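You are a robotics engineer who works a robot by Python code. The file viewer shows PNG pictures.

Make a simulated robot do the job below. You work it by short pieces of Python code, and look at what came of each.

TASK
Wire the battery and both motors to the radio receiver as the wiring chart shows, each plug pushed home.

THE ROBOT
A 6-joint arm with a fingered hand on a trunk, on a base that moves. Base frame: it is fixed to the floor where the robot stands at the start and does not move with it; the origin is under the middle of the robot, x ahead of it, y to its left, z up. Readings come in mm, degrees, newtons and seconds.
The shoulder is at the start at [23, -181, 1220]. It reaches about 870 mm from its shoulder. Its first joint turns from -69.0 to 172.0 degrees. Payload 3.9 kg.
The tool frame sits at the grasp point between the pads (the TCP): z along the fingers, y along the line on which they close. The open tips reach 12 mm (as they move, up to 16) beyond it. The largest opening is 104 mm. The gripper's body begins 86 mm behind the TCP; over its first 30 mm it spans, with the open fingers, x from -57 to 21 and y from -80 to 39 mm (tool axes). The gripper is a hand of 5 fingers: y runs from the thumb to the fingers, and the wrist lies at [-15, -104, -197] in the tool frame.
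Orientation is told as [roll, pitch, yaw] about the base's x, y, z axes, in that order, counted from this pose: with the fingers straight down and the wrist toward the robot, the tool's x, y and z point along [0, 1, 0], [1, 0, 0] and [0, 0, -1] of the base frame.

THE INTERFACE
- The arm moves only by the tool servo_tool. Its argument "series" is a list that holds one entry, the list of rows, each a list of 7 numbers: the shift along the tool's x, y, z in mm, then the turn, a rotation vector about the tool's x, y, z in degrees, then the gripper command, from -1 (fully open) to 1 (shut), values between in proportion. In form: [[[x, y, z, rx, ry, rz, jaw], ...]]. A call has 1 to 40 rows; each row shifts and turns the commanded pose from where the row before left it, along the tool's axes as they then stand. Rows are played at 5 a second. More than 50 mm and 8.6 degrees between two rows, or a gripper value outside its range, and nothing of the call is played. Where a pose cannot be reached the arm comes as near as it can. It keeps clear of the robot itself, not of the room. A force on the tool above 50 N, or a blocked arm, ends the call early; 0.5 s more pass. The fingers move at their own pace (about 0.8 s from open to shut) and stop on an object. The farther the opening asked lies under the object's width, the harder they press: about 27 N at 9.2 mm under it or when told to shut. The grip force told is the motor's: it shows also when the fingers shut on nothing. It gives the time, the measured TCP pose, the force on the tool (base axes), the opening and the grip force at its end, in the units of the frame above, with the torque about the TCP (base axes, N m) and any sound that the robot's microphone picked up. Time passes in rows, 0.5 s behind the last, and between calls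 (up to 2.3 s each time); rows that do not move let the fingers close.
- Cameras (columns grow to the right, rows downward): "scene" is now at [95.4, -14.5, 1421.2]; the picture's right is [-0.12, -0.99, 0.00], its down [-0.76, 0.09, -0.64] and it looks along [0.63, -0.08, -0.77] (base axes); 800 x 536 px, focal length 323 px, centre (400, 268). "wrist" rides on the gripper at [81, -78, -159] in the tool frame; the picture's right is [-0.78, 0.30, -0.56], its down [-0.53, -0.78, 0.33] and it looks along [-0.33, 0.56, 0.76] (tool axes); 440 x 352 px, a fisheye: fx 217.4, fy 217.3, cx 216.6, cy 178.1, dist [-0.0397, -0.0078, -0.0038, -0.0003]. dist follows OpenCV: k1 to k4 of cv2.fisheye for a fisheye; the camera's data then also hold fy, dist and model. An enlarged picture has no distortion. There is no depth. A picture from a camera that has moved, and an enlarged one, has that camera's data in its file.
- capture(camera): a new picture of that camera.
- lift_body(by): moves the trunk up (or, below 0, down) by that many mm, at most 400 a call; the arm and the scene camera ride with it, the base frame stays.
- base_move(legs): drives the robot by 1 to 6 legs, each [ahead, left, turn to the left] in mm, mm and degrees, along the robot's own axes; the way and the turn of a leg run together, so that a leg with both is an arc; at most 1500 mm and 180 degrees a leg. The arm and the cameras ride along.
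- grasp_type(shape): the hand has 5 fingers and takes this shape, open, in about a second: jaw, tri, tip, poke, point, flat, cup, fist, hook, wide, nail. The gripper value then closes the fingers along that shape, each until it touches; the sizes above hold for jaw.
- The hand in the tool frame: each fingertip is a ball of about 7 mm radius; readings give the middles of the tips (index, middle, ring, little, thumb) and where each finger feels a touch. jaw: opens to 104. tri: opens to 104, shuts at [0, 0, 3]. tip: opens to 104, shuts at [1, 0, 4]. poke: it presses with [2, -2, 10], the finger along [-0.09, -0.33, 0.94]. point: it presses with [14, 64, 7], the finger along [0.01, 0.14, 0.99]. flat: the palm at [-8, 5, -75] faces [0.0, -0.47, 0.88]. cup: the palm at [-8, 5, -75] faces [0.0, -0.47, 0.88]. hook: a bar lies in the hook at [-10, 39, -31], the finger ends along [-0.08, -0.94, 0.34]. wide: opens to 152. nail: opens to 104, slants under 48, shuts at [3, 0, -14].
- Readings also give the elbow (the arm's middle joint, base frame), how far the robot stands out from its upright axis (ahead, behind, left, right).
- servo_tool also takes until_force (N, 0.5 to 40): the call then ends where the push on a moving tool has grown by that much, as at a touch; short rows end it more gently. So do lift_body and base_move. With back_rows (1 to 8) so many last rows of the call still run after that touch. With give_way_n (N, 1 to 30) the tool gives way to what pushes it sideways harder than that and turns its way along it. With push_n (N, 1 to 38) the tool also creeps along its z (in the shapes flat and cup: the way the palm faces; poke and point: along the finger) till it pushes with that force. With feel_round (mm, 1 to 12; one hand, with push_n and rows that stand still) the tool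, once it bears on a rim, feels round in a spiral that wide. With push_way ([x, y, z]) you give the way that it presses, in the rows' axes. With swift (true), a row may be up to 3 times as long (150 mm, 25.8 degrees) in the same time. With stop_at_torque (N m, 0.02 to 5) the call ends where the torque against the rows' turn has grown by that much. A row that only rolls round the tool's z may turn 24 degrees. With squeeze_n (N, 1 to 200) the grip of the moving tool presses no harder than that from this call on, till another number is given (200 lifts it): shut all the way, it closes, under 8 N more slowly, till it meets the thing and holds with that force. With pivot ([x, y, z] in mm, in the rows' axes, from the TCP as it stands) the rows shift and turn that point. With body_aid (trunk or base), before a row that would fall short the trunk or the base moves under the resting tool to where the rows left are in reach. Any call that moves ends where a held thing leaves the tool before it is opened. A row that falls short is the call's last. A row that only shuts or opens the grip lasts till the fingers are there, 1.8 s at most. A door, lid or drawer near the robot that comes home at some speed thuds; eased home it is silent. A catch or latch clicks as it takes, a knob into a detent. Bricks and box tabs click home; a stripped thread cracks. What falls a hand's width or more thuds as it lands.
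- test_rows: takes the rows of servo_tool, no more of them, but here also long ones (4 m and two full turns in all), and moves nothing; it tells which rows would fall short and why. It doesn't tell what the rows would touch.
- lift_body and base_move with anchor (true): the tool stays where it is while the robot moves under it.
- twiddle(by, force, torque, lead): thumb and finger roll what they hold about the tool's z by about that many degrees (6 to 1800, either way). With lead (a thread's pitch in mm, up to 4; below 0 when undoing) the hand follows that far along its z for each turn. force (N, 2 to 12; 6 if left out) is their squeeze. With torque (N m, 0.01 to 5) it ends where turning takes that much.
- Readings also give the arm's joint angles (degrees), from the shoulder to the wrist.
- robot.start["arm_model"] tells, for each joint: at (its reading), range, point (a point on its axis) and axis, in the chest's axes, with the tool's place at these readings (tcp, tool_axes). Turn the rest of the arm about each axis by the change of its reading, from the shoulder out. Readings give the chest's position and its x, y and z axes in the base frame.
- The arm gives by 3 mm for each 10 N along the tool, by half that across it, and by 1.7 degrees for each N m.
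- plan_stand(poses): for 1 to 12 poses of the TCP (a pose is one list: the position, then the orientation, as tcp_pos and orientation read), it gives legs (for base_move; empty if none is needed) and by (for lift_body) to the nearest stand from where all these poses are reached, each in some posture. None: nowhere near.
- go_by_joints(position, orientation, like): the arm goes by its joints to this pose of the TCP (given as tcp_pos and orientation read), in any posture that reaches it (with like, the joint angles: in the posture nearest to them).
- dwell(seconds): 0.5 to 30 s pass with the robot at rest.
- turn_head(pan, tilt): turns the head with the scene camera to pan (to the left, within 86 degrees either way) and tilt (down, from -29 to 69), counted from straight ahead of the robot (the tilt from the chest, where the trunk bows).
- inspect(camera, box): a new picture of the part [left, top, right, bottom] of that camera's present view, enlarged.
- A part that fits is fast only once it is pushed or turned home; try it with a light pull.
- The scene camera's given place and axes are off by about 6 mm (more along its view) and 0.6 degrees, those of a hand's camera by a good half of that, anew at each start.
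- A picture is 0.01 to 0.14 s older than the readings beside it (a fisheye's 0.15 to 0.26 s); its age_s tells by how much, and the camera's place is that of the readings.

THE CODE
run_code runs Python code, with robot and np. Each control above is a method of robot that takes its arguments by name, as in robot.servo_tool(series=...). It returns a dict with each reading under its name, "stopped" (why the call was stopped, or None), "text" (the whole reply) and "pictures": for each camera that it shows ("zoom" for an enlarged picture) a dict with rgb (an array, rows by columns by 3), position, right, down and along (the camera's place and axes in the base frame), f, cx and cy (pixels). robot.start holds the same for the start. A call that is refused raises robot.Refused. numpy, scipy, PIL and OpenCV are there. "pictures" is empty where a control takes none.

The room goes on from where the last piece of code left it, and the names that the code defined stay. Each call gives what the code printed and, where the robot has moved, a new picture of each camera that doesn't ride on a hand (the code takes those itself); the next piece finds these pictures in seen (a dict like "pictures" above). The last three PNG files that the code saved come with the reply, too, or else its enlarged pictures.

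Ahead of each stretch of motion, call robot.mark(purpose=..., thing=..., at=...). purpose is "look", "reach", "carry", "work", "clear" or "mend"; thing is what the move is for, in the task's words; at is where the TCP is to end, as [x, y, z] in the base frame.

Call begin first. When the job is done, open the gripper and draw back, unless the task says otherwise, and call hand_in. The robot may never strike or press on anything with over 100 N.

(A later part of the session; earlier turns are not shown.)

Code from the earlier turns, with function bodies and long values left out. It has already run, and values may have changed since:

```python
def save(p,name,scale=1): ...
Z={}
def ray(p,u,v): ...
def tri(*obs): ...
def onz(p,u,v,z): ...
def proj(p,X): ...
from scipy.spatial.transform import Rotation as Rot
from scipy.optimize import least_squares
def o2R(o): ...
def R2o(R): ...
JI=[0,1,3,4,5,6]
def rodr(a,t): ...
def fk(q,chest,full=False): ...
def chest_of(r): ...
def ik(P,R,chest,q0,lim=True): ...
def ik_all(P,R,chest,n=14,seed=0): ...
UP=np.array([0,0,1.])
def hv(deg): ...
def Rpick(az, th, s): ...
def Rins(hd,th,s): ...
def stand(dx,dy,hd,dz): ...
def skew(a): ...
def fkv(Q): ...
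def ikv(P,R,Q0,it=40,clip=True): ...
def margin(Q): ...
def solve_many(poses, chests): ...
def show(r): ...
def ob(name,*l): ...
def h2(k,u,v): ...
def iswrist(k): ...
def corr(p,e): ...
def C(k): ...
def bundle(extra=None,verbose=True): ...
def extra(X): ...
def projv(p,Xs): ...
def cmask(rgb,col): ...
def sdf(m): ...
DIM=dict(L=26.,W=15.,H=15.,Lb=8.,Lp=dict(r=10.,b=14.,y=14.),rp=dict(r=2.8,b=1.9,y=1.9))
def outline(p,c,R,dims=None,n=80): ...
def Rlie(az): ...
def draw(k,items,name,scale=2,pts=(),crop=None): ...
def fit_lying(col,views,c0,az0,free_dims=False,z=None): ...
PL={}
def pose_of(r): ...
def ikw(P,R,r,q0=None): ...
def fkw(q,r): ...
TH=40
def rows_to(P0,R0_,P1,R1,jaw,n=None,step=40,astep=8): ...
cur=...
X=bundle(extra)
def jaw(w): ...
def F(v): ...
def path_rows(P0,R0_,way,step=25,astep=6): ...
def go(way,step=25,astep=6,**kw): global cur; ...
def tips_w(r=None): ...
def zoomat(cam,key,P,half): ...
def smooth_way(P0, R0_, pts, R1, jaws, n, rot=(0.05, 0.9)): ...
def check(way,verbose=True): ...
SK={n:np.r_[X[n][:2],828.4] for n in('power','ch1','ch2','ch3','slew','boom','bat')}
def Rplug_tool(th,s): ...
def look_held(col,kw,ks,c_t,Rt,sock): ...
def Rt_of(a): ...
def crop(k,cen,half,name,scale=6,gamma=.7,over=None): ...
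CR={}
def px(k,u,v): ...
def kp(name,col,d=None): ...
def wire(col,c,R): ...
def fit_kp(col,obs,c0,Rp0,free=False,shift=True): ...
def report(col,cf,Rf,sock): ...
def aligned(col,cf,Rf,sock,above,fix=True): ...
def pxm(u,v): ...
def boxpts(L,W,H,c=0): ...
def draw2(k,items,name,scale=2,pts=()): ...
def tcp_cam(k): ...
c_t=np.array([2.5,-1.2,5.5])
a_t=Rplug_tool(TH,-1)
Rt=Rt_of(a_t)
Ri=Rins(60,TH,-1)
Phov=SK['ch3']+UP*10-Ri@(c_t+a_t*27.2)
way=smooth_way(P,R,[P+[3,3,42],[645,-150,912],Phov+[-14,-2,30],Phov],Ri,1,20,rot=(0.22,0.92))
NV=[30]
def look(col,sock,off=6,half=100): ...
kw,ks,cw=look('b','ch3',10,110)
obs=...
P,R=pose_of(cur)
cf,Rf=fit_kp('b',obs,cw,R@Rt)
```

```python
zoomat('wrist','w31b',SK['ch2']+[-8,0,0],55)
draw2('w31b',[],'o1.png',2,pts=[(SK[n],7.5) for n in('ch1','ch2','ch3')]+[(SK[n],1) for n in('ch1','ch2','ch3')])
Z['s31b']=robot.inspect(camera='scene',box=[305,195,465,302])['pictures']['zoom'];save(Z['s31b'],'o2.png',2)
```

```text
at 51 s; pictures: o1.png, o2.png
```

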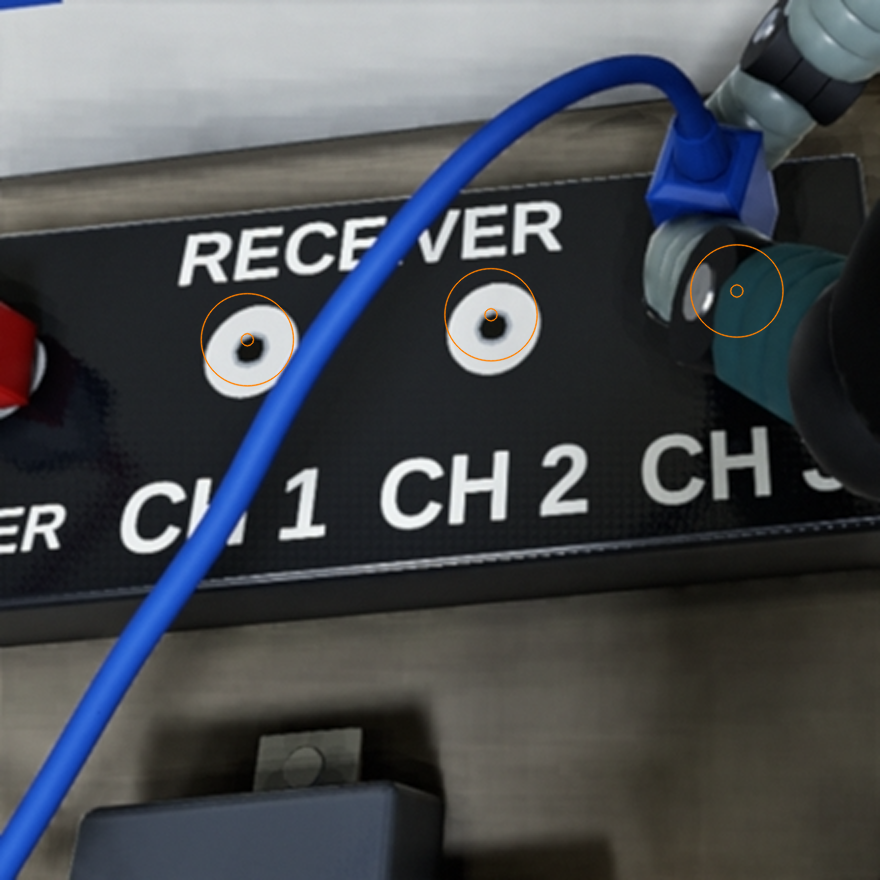

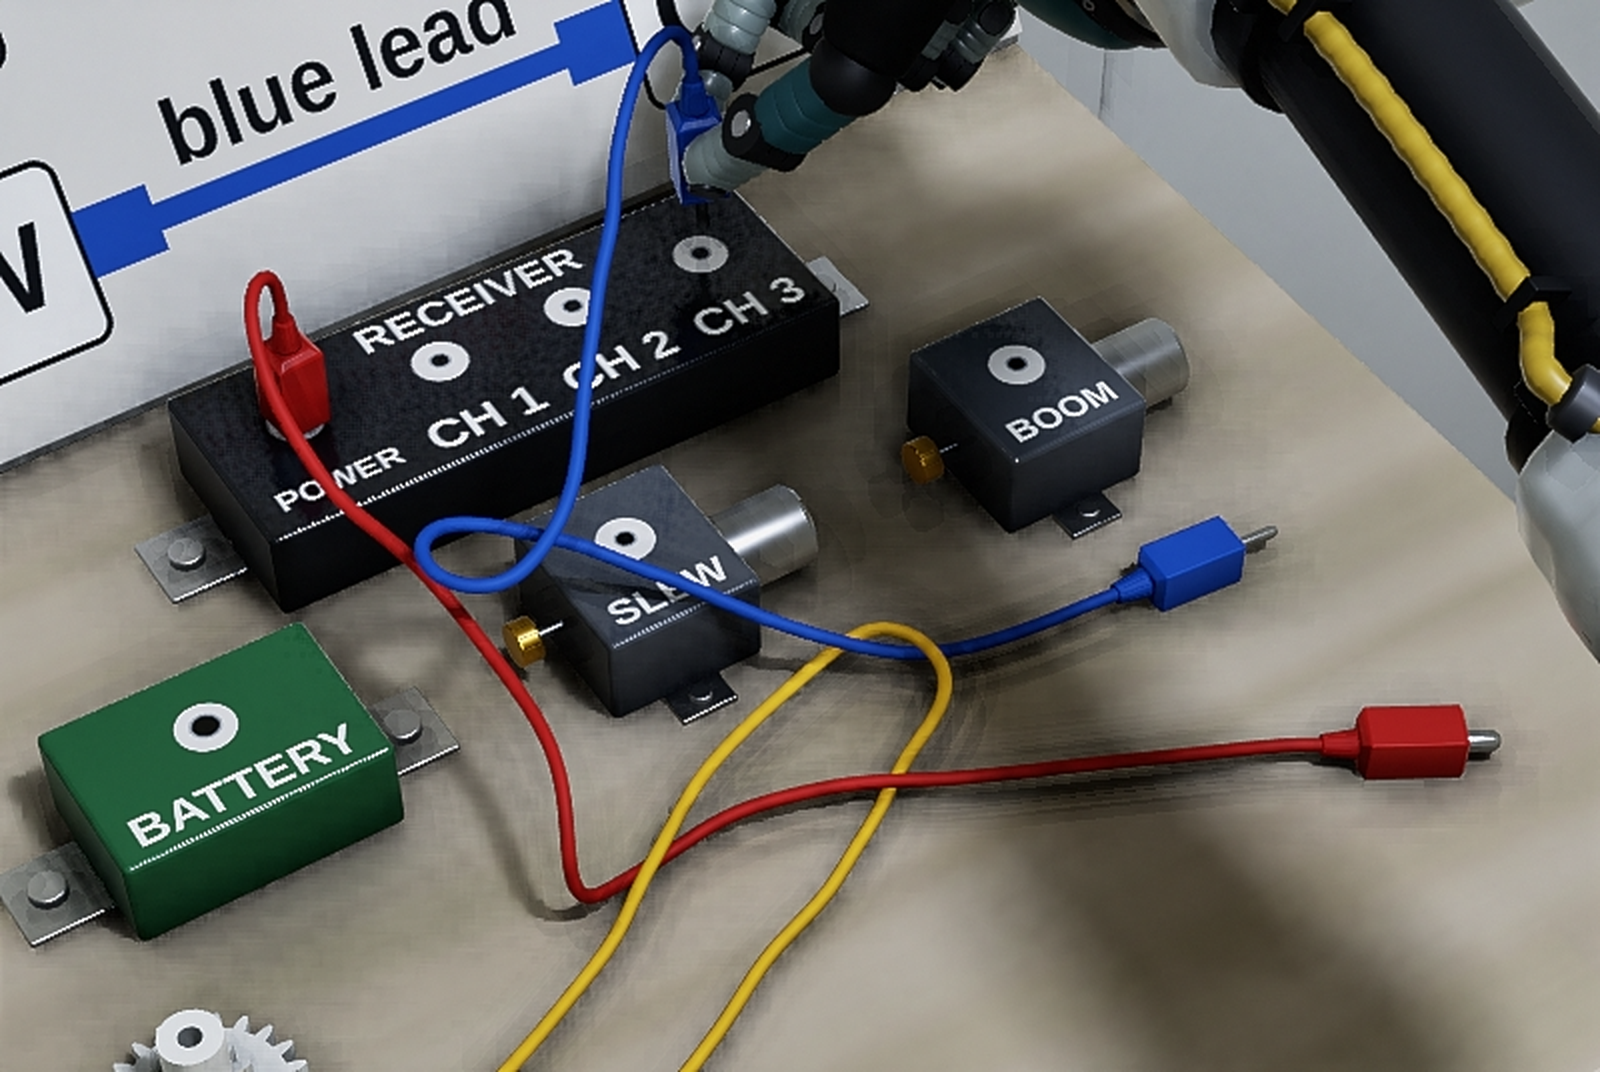

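```python
def fit_kp(col,obs,c0,Rp0,reg=()):
    cams={o[1][0]:C(o[1][0]) for o in list(obs)+list(reg)}
    def res(x):
        Rp=Rot.from_rotvec(np.radians(x[3:6])).as_matrix()@Rp0;out=[]
        for n,(k,u,v) in list(obs)+list(reg):
            Xw=(SK[n] if n in SK else x[:3]+Rp@kp(n,col))+(x[6:9] if iswrist(k) else x[9:12])
            mm=np.linalg.norm(Xw-cams[k]['position'])/cams[k]['f']
            out+=list((projv(cams[k],Xw)[0]-[u,v])*mm/(.2 if iswrist(k) else .25))
        out+=list(x[6:9]/1.3)+list(x[3:6]/20)+list(x[9:12]/.4)
        return np.array(out)
    s=least_squares(res,np.r_[c0,np.zeros(9)],loss='soft_l1');x=s.x
    Rp=Rot.from_rotvec(np.radians(x[3:6])).as_matrix()@Rp0
    with np.printoptions(precision=2): print('fit',x,'rms',np.sqrt(np.mean(s.fun**2)).round(2),'worst',np.abs(s.fun).max().round(1),np.abs(s.fun).argmax()//2,'sd',np.sqrt(np.diag(np.linalg.inv(s.jac.T@s.jac)))[:6])
    return x[:3],Rp
reg=[('ch1',h2('w31b',251,351)),('ch2',h2('w31b',493.5,329)),('ch3',px(ks,547,985))]
cf,Rf=fit_kp('b',obs,cw,R@Rt,reg);report('b',cf,Rf,'ch3')
```

```text
fit [ 740.15 -141.93  865.07   -1.52    1.25    4.29   -1.66   -0.1    -1.28   -0.1    -0.14   -0.02] rms 0.92 worst 2.6 14 sd [0.4  0.31 0.53 0.34 0.34 0.57]
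tip [ 739.67 -142.71  837.88] to socket [ 0.71  0.67 -9.48] axis [-0.02 -0.03 -1.  ] tilt 1.9 in tool [ 1.93 -1.92  8.18] [-0.67 -0.    0.74]
at 51 s; pictures: none, as the robot has not moved
```

```python
P,R=pose_of(cur);c_t=R.T@(cf-P);Rt=R.T@Rf
P1,R1=aligned('b',cf,Rf,'ch3',3)
robot.mark(purpose='work',thing='blue lead plug into CH 3',at=F(P1-UP*17))
go([(P1,R1,1,2),(P1-UP*8,R1,1,6)],until_force=3)
kw,ks,cw=look('b','ch3',10,110)
```

```text
stopped stopped in row 8: the force on the tool changed by as much as was asked; the commanded pose now lies on the row's line, as far along as the tool got | t 53.3 | tcp_pos [738.1, -147.6, 856.1] | orientation [41.7, 0.0, -30.2] | contact_force [1.0, -0.7, 0.2] | torque [0.0, -0.01, 0.0] | width 6.4 | grasp_force 21.5 | joint angles [28.6, 42.2, 0.0, 65.8, 66.5, -50.8, 19.1] | 
{'touch': [[1.0, 4.4, 3.7], None, None, None, [1.4, -7.2, 2.1]], "joints allow a turn about the tool's z of": [80.0, -30.0], 'stopped in row 8': "the force on the tool changed by as much as was asked; the commanded pose now lies on the row's line, as far along as the tool got"}
 err [-0.4  1.4  0.7] [-0.1  0.3  0.1] tips [1.3, 8.9, 3.8] [-0.3, -12.0, 2.0]
w32 s32 socket at [570.7 723.6]
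at 53 s; pictures: scene, o1.png, o2.png
```

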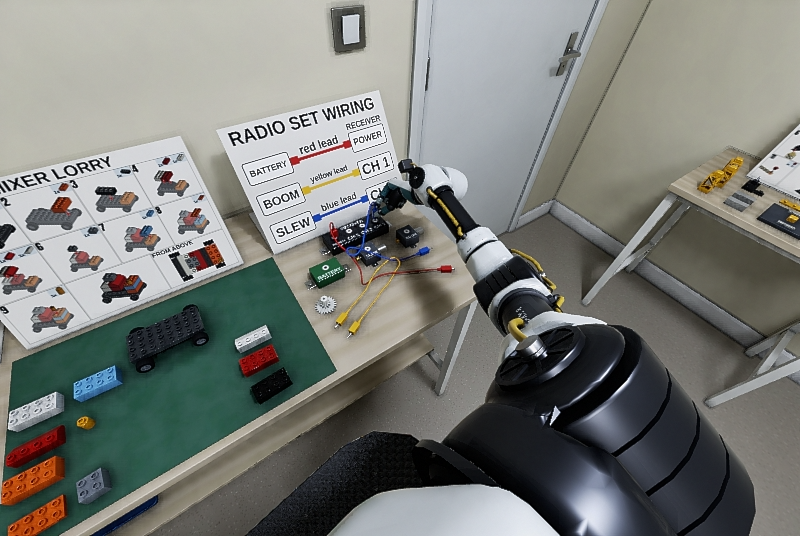

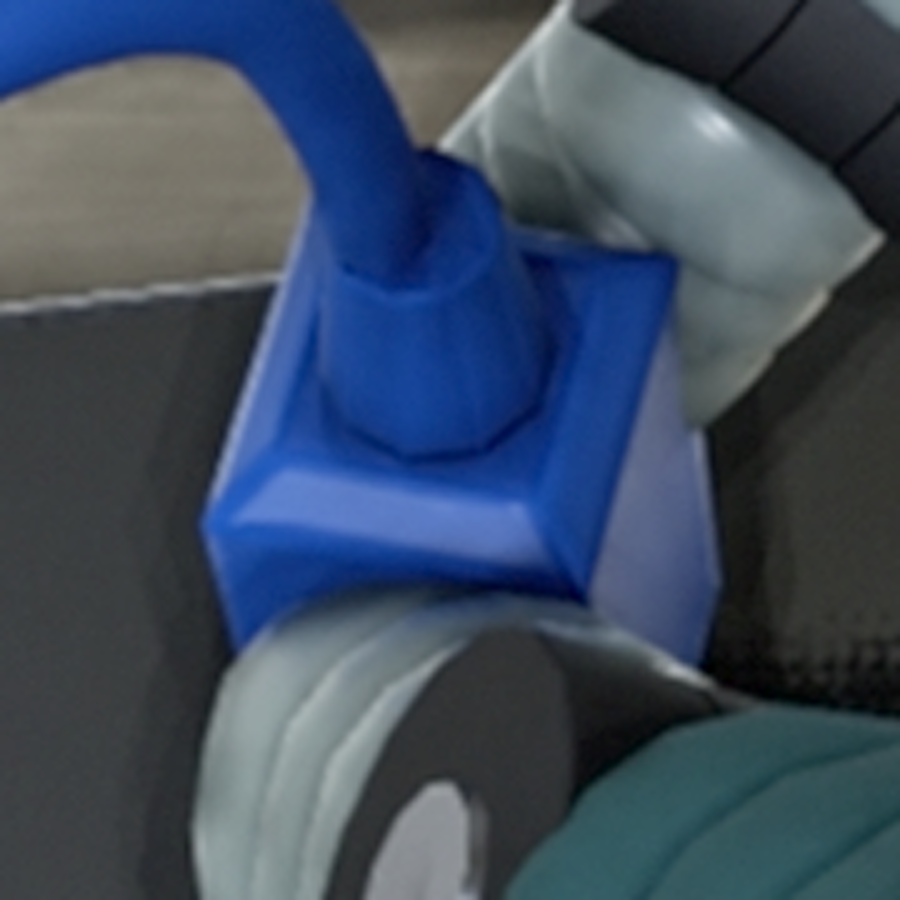

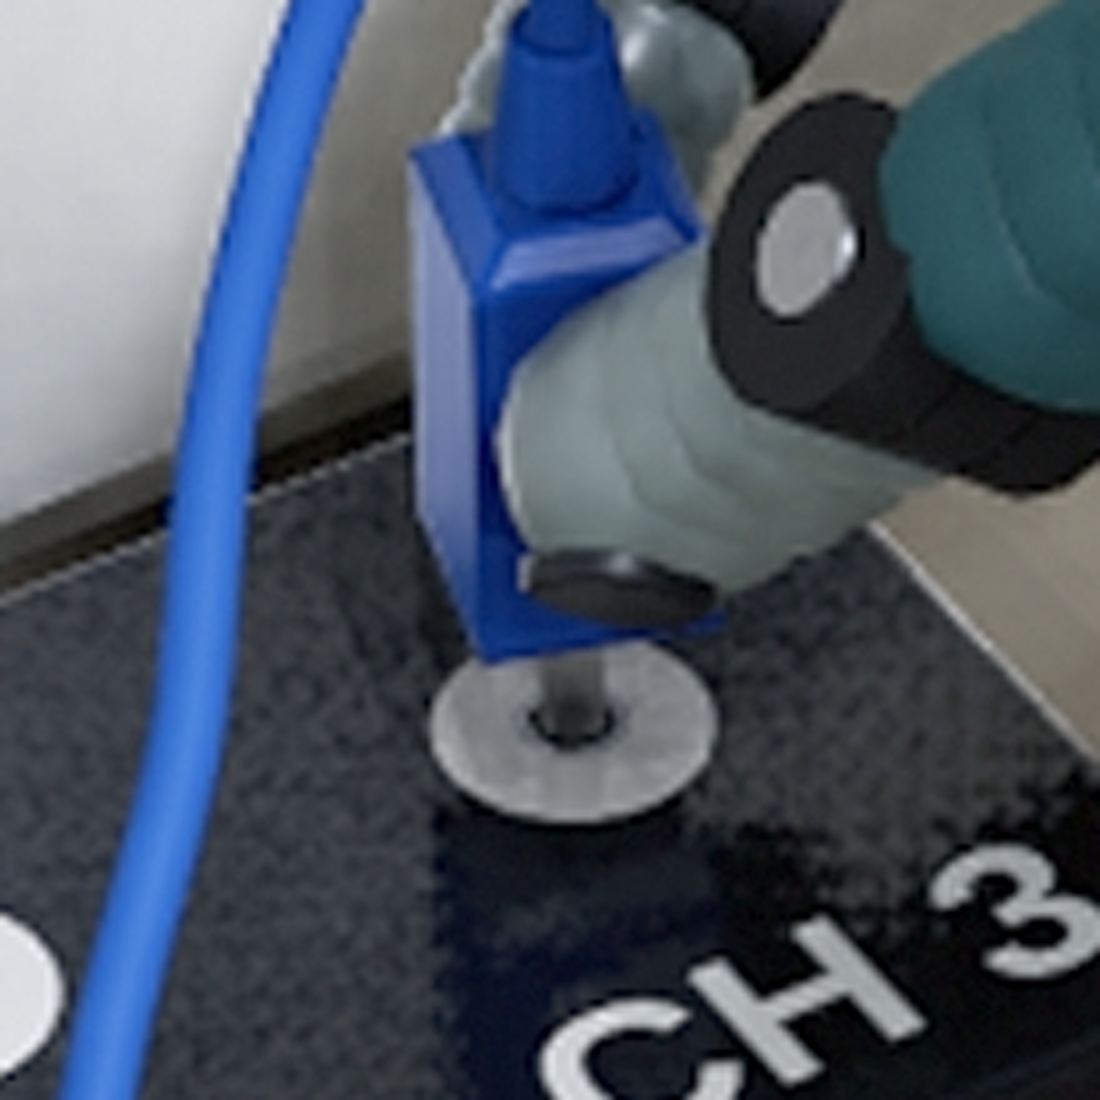

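```python
P,R=pose_of(cur)
go([(P-UP*22,R,1,11)],until_force=15)
kw,ks,cw=look('b','ch3',4,100)
crop(ks,cw-UP*4,100,'o2.png',5,over=wire('b',SK['ch3']+UP*12.8,R@Rt))
```

```text
stopped stopped in row 11: the force on the tool changed by as much as was asked; the commanded pose now lies on the row's line, as far along as the tool got | t 55.9 | tcp_pos [738.6, -147.4, 845.3] | orientation [42.2, -0.2, -30.3] | contact_force [-0.4, 0.2, -0.8] | torque [-0.03, -0.03, 0.02] | width 5.3 | grasp_force 26.6 | joint angles [29.1, 41.6, 0.0, 63.6, 67.5, -49.9, 16.9] | 
{'touch': [[0.6, 4.9, 3.9], None, None, None, [1.0, -8.1, 2.1]], "joints allow a turn about the tool's z of": [80.0, -20.0], 'heard': 'snap', 'stopped in row 11': "the force on the tool changed by as much as was asked; the commanded pose now lies on the row's line, as far along as the tool got"}
 err [ 0.5  0.2 11.2] [ 0.3 -0.4 -0.1] tips [1.1, 8.4, 3.9] [1.3, -12.2, 1.6]
w33 s33 socket at [528.9 608.3]
at 56 s; pictures: scene, o1.png, o2.png
```

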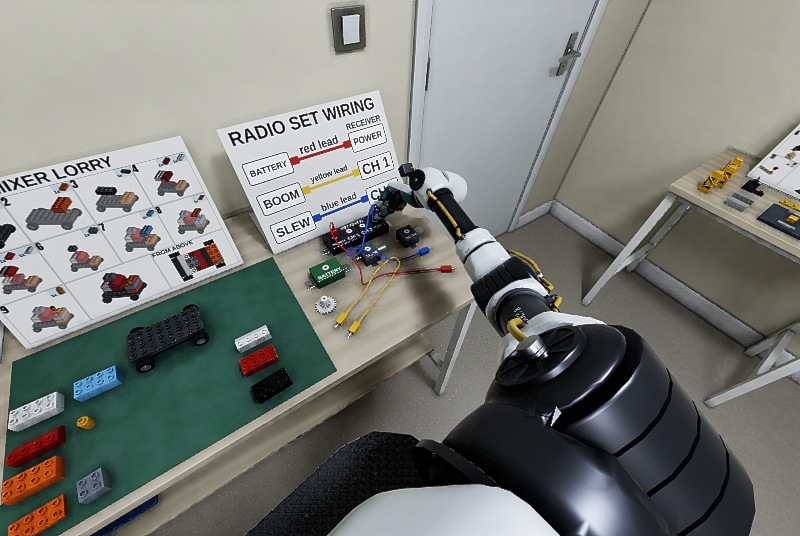

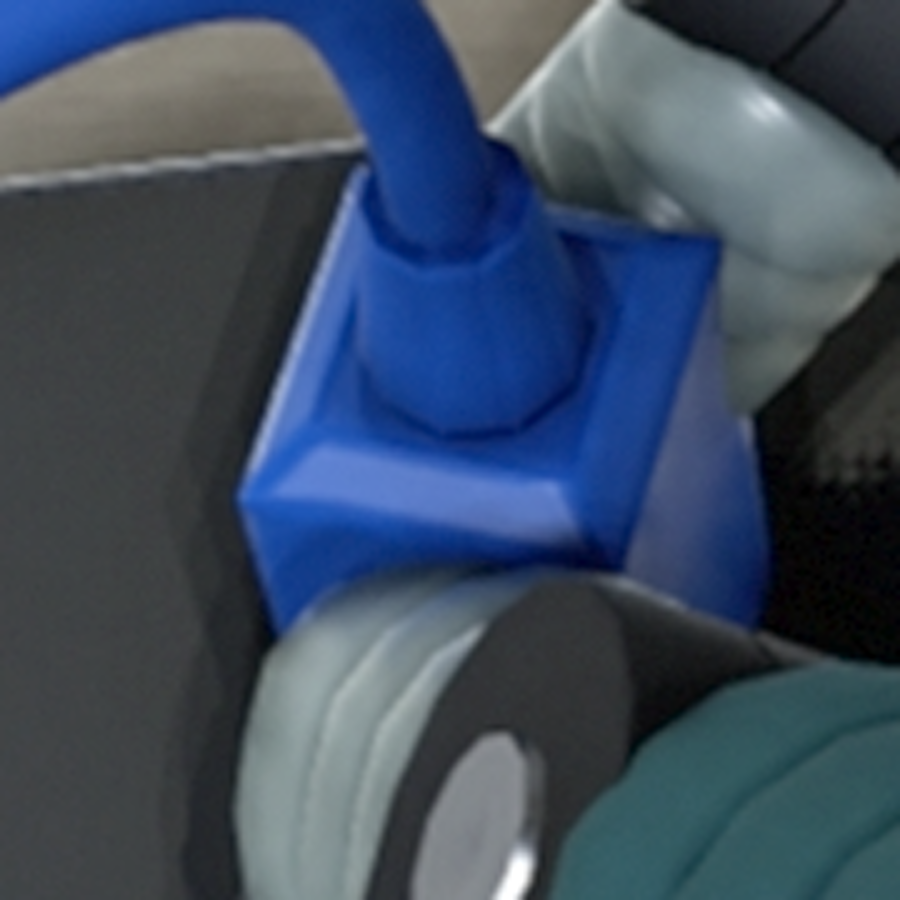

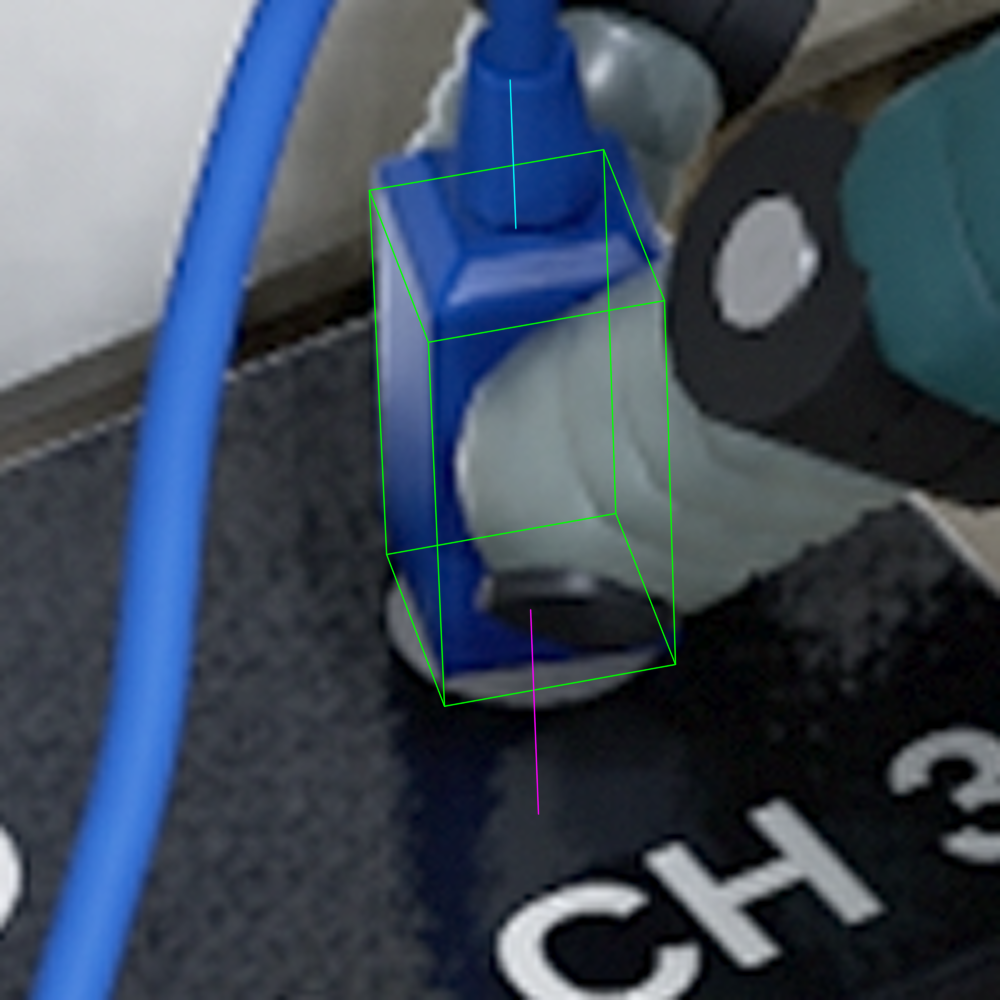

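```python
P,R=pose_of(cur)
go([(P-UP*12,R,1,4),(P-UP*12,R,1,1)])
kw,ks,cw=look('b','ch3',4,100)
crop(ks,cw-UP*4,100,'o2.png',5,over=wire('b',SK['ch3']+UP*12.8,R@Rt))
```

```text
stopped None | t 57.0 | tcp_pos [738.0, -147.8, 843.8] | orientation [42.4, -0.8, -30.3] | contact_force [-0.8, 0.0, 14.4] | torque [0.03, -0.02, 0.0] | width 6.6 | grasp_force 27.8 | joint angles [29.4, 41.3, 0.0, 62.3, 68.3, -49.0, 15.1] | 
{'touch': [[2.0, 3.5, 3.8], None, None, None, [2.3, -9.2, 2.6]], "joints allow a turn about the tool's z of": [80.0, -20.0]}
 err [-0.6 -0.4 10.5] [-0.1 -0.6  0. ] tips [2.4, 6.9, 3.8] [2.2, -12.4, 2.1]
w34 s34 socket at [514.6 582.8]
at 57 s; pictures: scene, o1.png, o2.png
```

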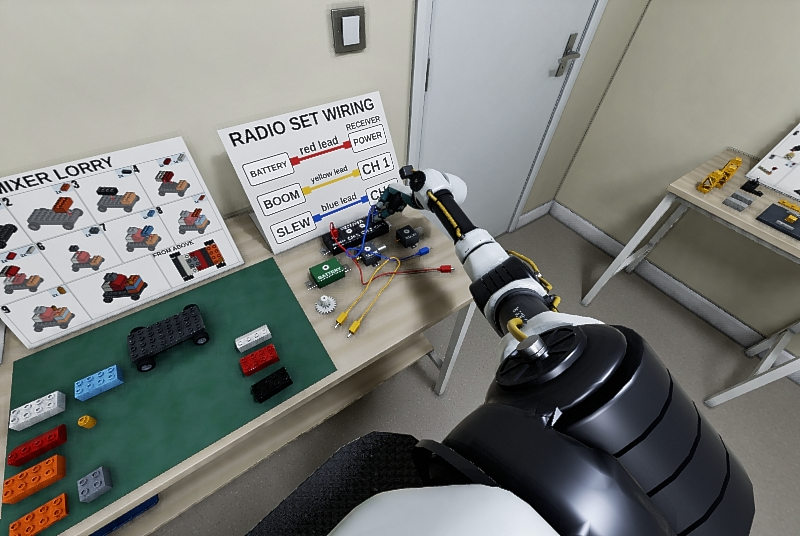

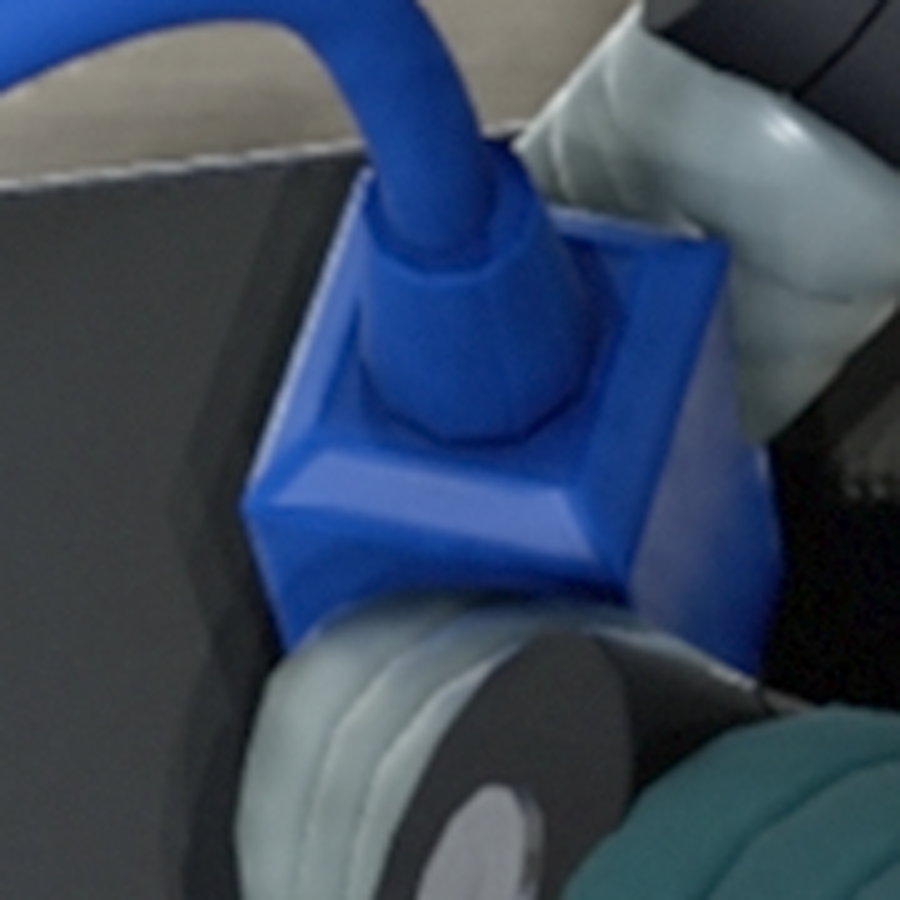

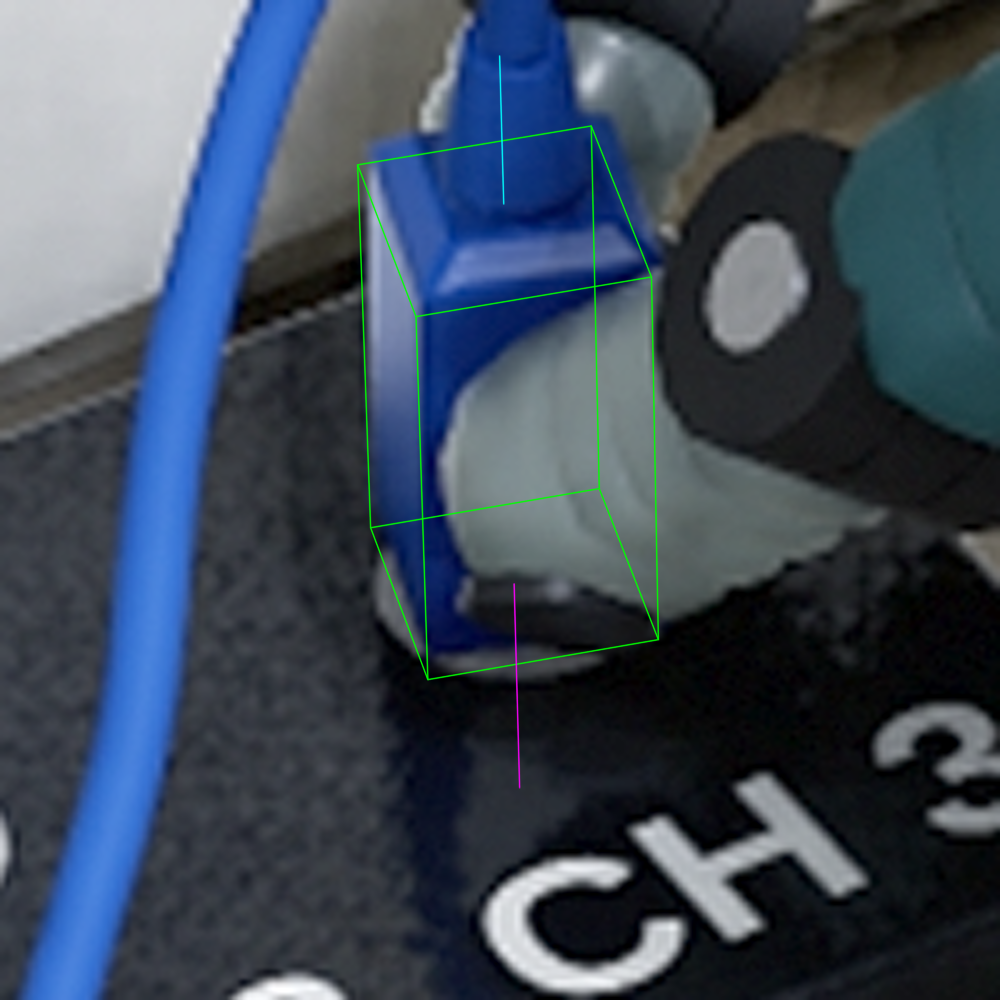

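```python
P,R=pose_of(cur)
robot.mark(purpose='work',thing='blue lead plug in CH 3, light pull',at=F(P+UP*3))
go([(P+UP*16,R,1,4),(P+UP*16,R,1,1)])
P,R=pose_of(cur)
zoomat('wrist','w35',P+R@np.array([-5,20,-25]),60);zoomat('scene','s35',P+R@np.array([-10,10,-35]),30)
save(Z['w35'],'o1.png',2);save(Z['s35'],'o2.png',2)
```

```text
stopped None | t 58.4 | tcp_pos [738.5, -146.7, 847.7] | orientation [42.0, 0.0, -30.3] | contact_force [-0.7, 2.5, -8.1] | torque [0.0, 0.01, -0.01] | width 4.7 | grasp_force 26.8 | joint angles [28.6, 41.7, 0.0, 64.7, 67.0, -50.1, 17.8] | 
{'touch': [[0.2, 4.1, 4.7], None, None, None, [-0.4, -7.5, 2.4]], "joints allow a turn about the tool's z of": [80.0, -30.0]}
 err [  0.5   1.1 -12.1] [ 0.1  0.9 -0. ] tips [2.0, 7.7, 4.2] [-2.1, -12.1, 2.2]
at 58 s; pictures: scene, o1.png, o2.png
```

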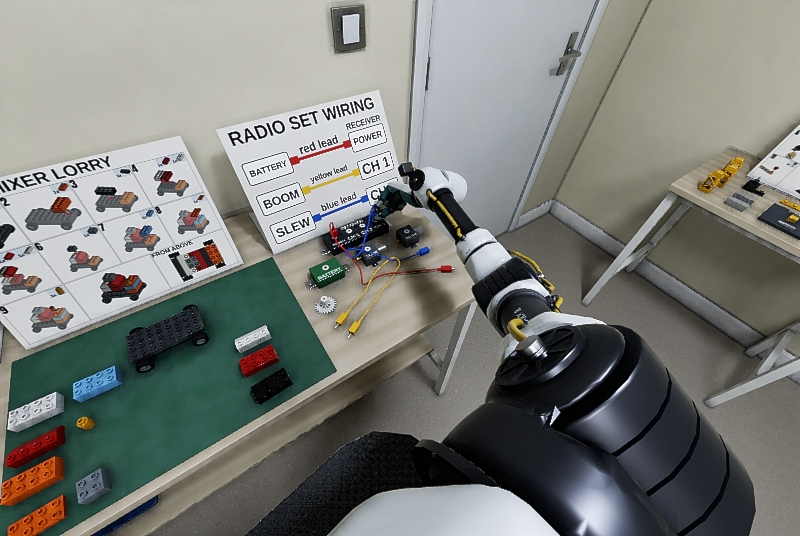

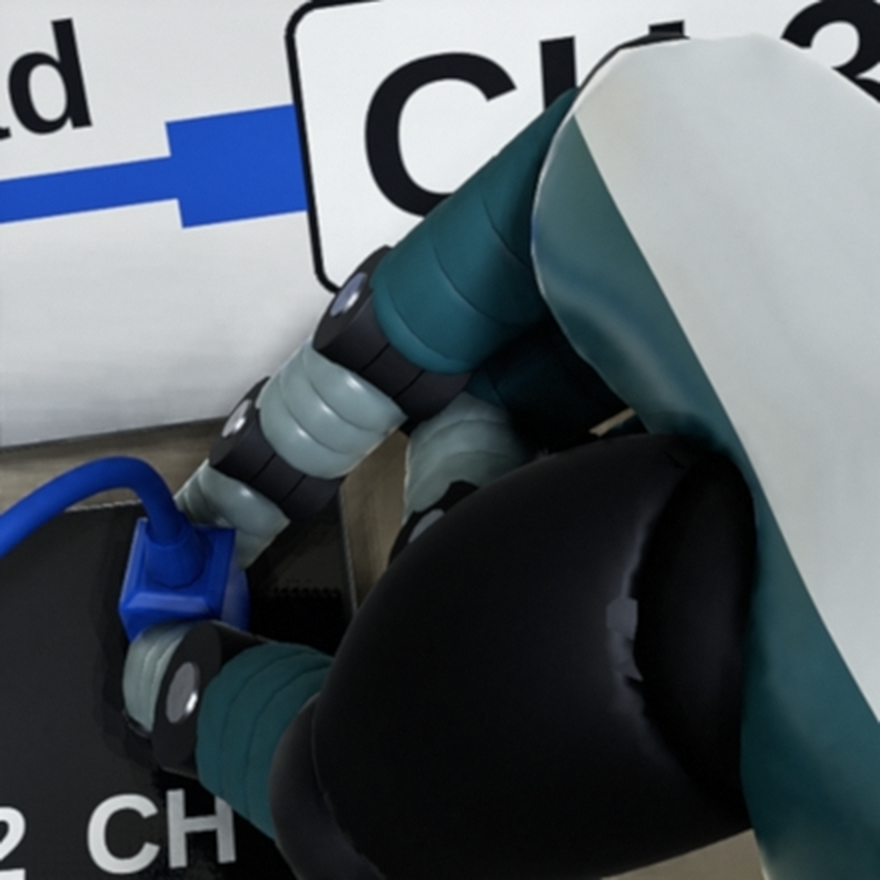

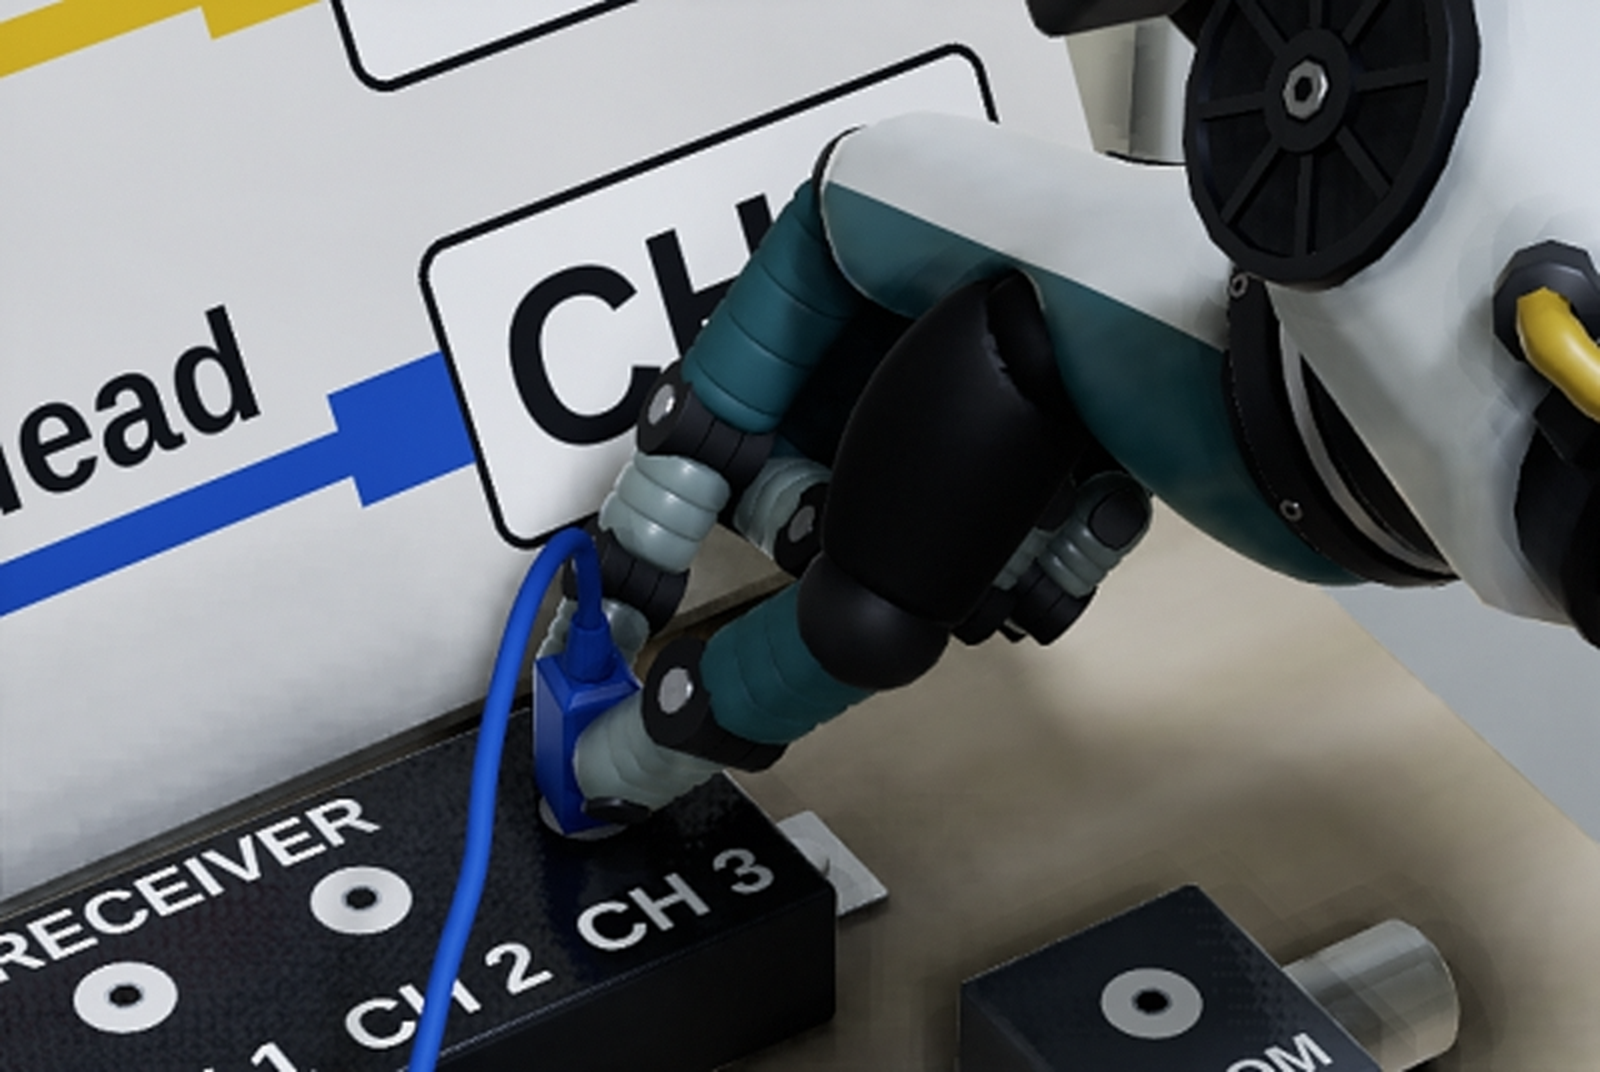

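```python
P,R=pose_of(cur)
for n,a,b in(('idxPIP',(346,296),(660,408)),('thumbIP',(182,692),(677,690)),('midDIP',(428,525),(803,521))):
    Xw,e=tri((C('w35'),*h2('',*a)[1:]),(C('s35'),*h2('',*b)[1:]));print(n,R.T@(Xw-P),e)
o,d=ray(C('w35'),*h2('',236,421)[1:]);o=R.T@(o-P);d=R.T@d;print('idxDIP',o+d*(10-o[0])/d[0])
robot.mark(purpose='clear',thing='blue lead plug in CH 3',at=F(P-R[:,2]*40))
go([(P-UP*5,R,1,1),(P-UP*5,R,jaw(30),2),(P-R[:,2]*36+UP*3,R,jaw(30),2)])
zoomat('scene','y1',np.array([560,100,806.]),30)
for n in('yn','yf'):
    x,e=fit_lying('y',['y1'],*PL[n],z=806.5);print(n,x,round(e,2),PL[n]);PL[n]=(x[:3],x[3])
draw2('y1',[('y',PL[n][0],Rlie(PL[n][1])) for n in('yn','yf')],'o1.png',2,pts=[(X['gear'],2)])
Z['s36']=robot.inspect(camera='scene',box=[305,195,465,302])['pictures']['zoom'];save(Z['s36'],'o2.png',2)
```

```text
idxPIP [ 15.4  22.1 -34.5] [0.4, 0.4]
thumbIP [ 10.6 -23.9 -19.4] [0.1, 0.1]
midDIP [  2.   -4.3 -43.6] [0.1, 0.1]
idxDIP [10.  16.4 -7.4]
stopped None | t 60.7 | tcp_pos [727.1, -169.1, 880.5] | orientation [42.1, -0.2, -30.3] | contact_force [-0.4, 0.9, -0.7] | torque [0.03, 0.0, 0.02] | width 31.5 | grasp_force 0.0 | joint angles [28.1, 46.4, 0.0, 66.6, 70.7, -52.1, 19.0] | 
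{"joints allow a turn about the tool's z of": [80.0, -30.0]}
 err [ 0.8 -1.6  3. ] [-0.  -0.2  0. ] tips [0.4, 22.4, 4.4] [-0.4, -23.4, 2.5]
yn [525.   98.1 806.5 109. ] 0.26 (array([524. , 101.1, 806.3]), np.float64(103.71316415872974))
yf [560.8 104.5 806.5 107.6] 0.22 (array([561.8,  97.7, 807. ]), np.float64(109.9918178165377))
at 61 s; pictures: scene, o1.png, o2.png
```

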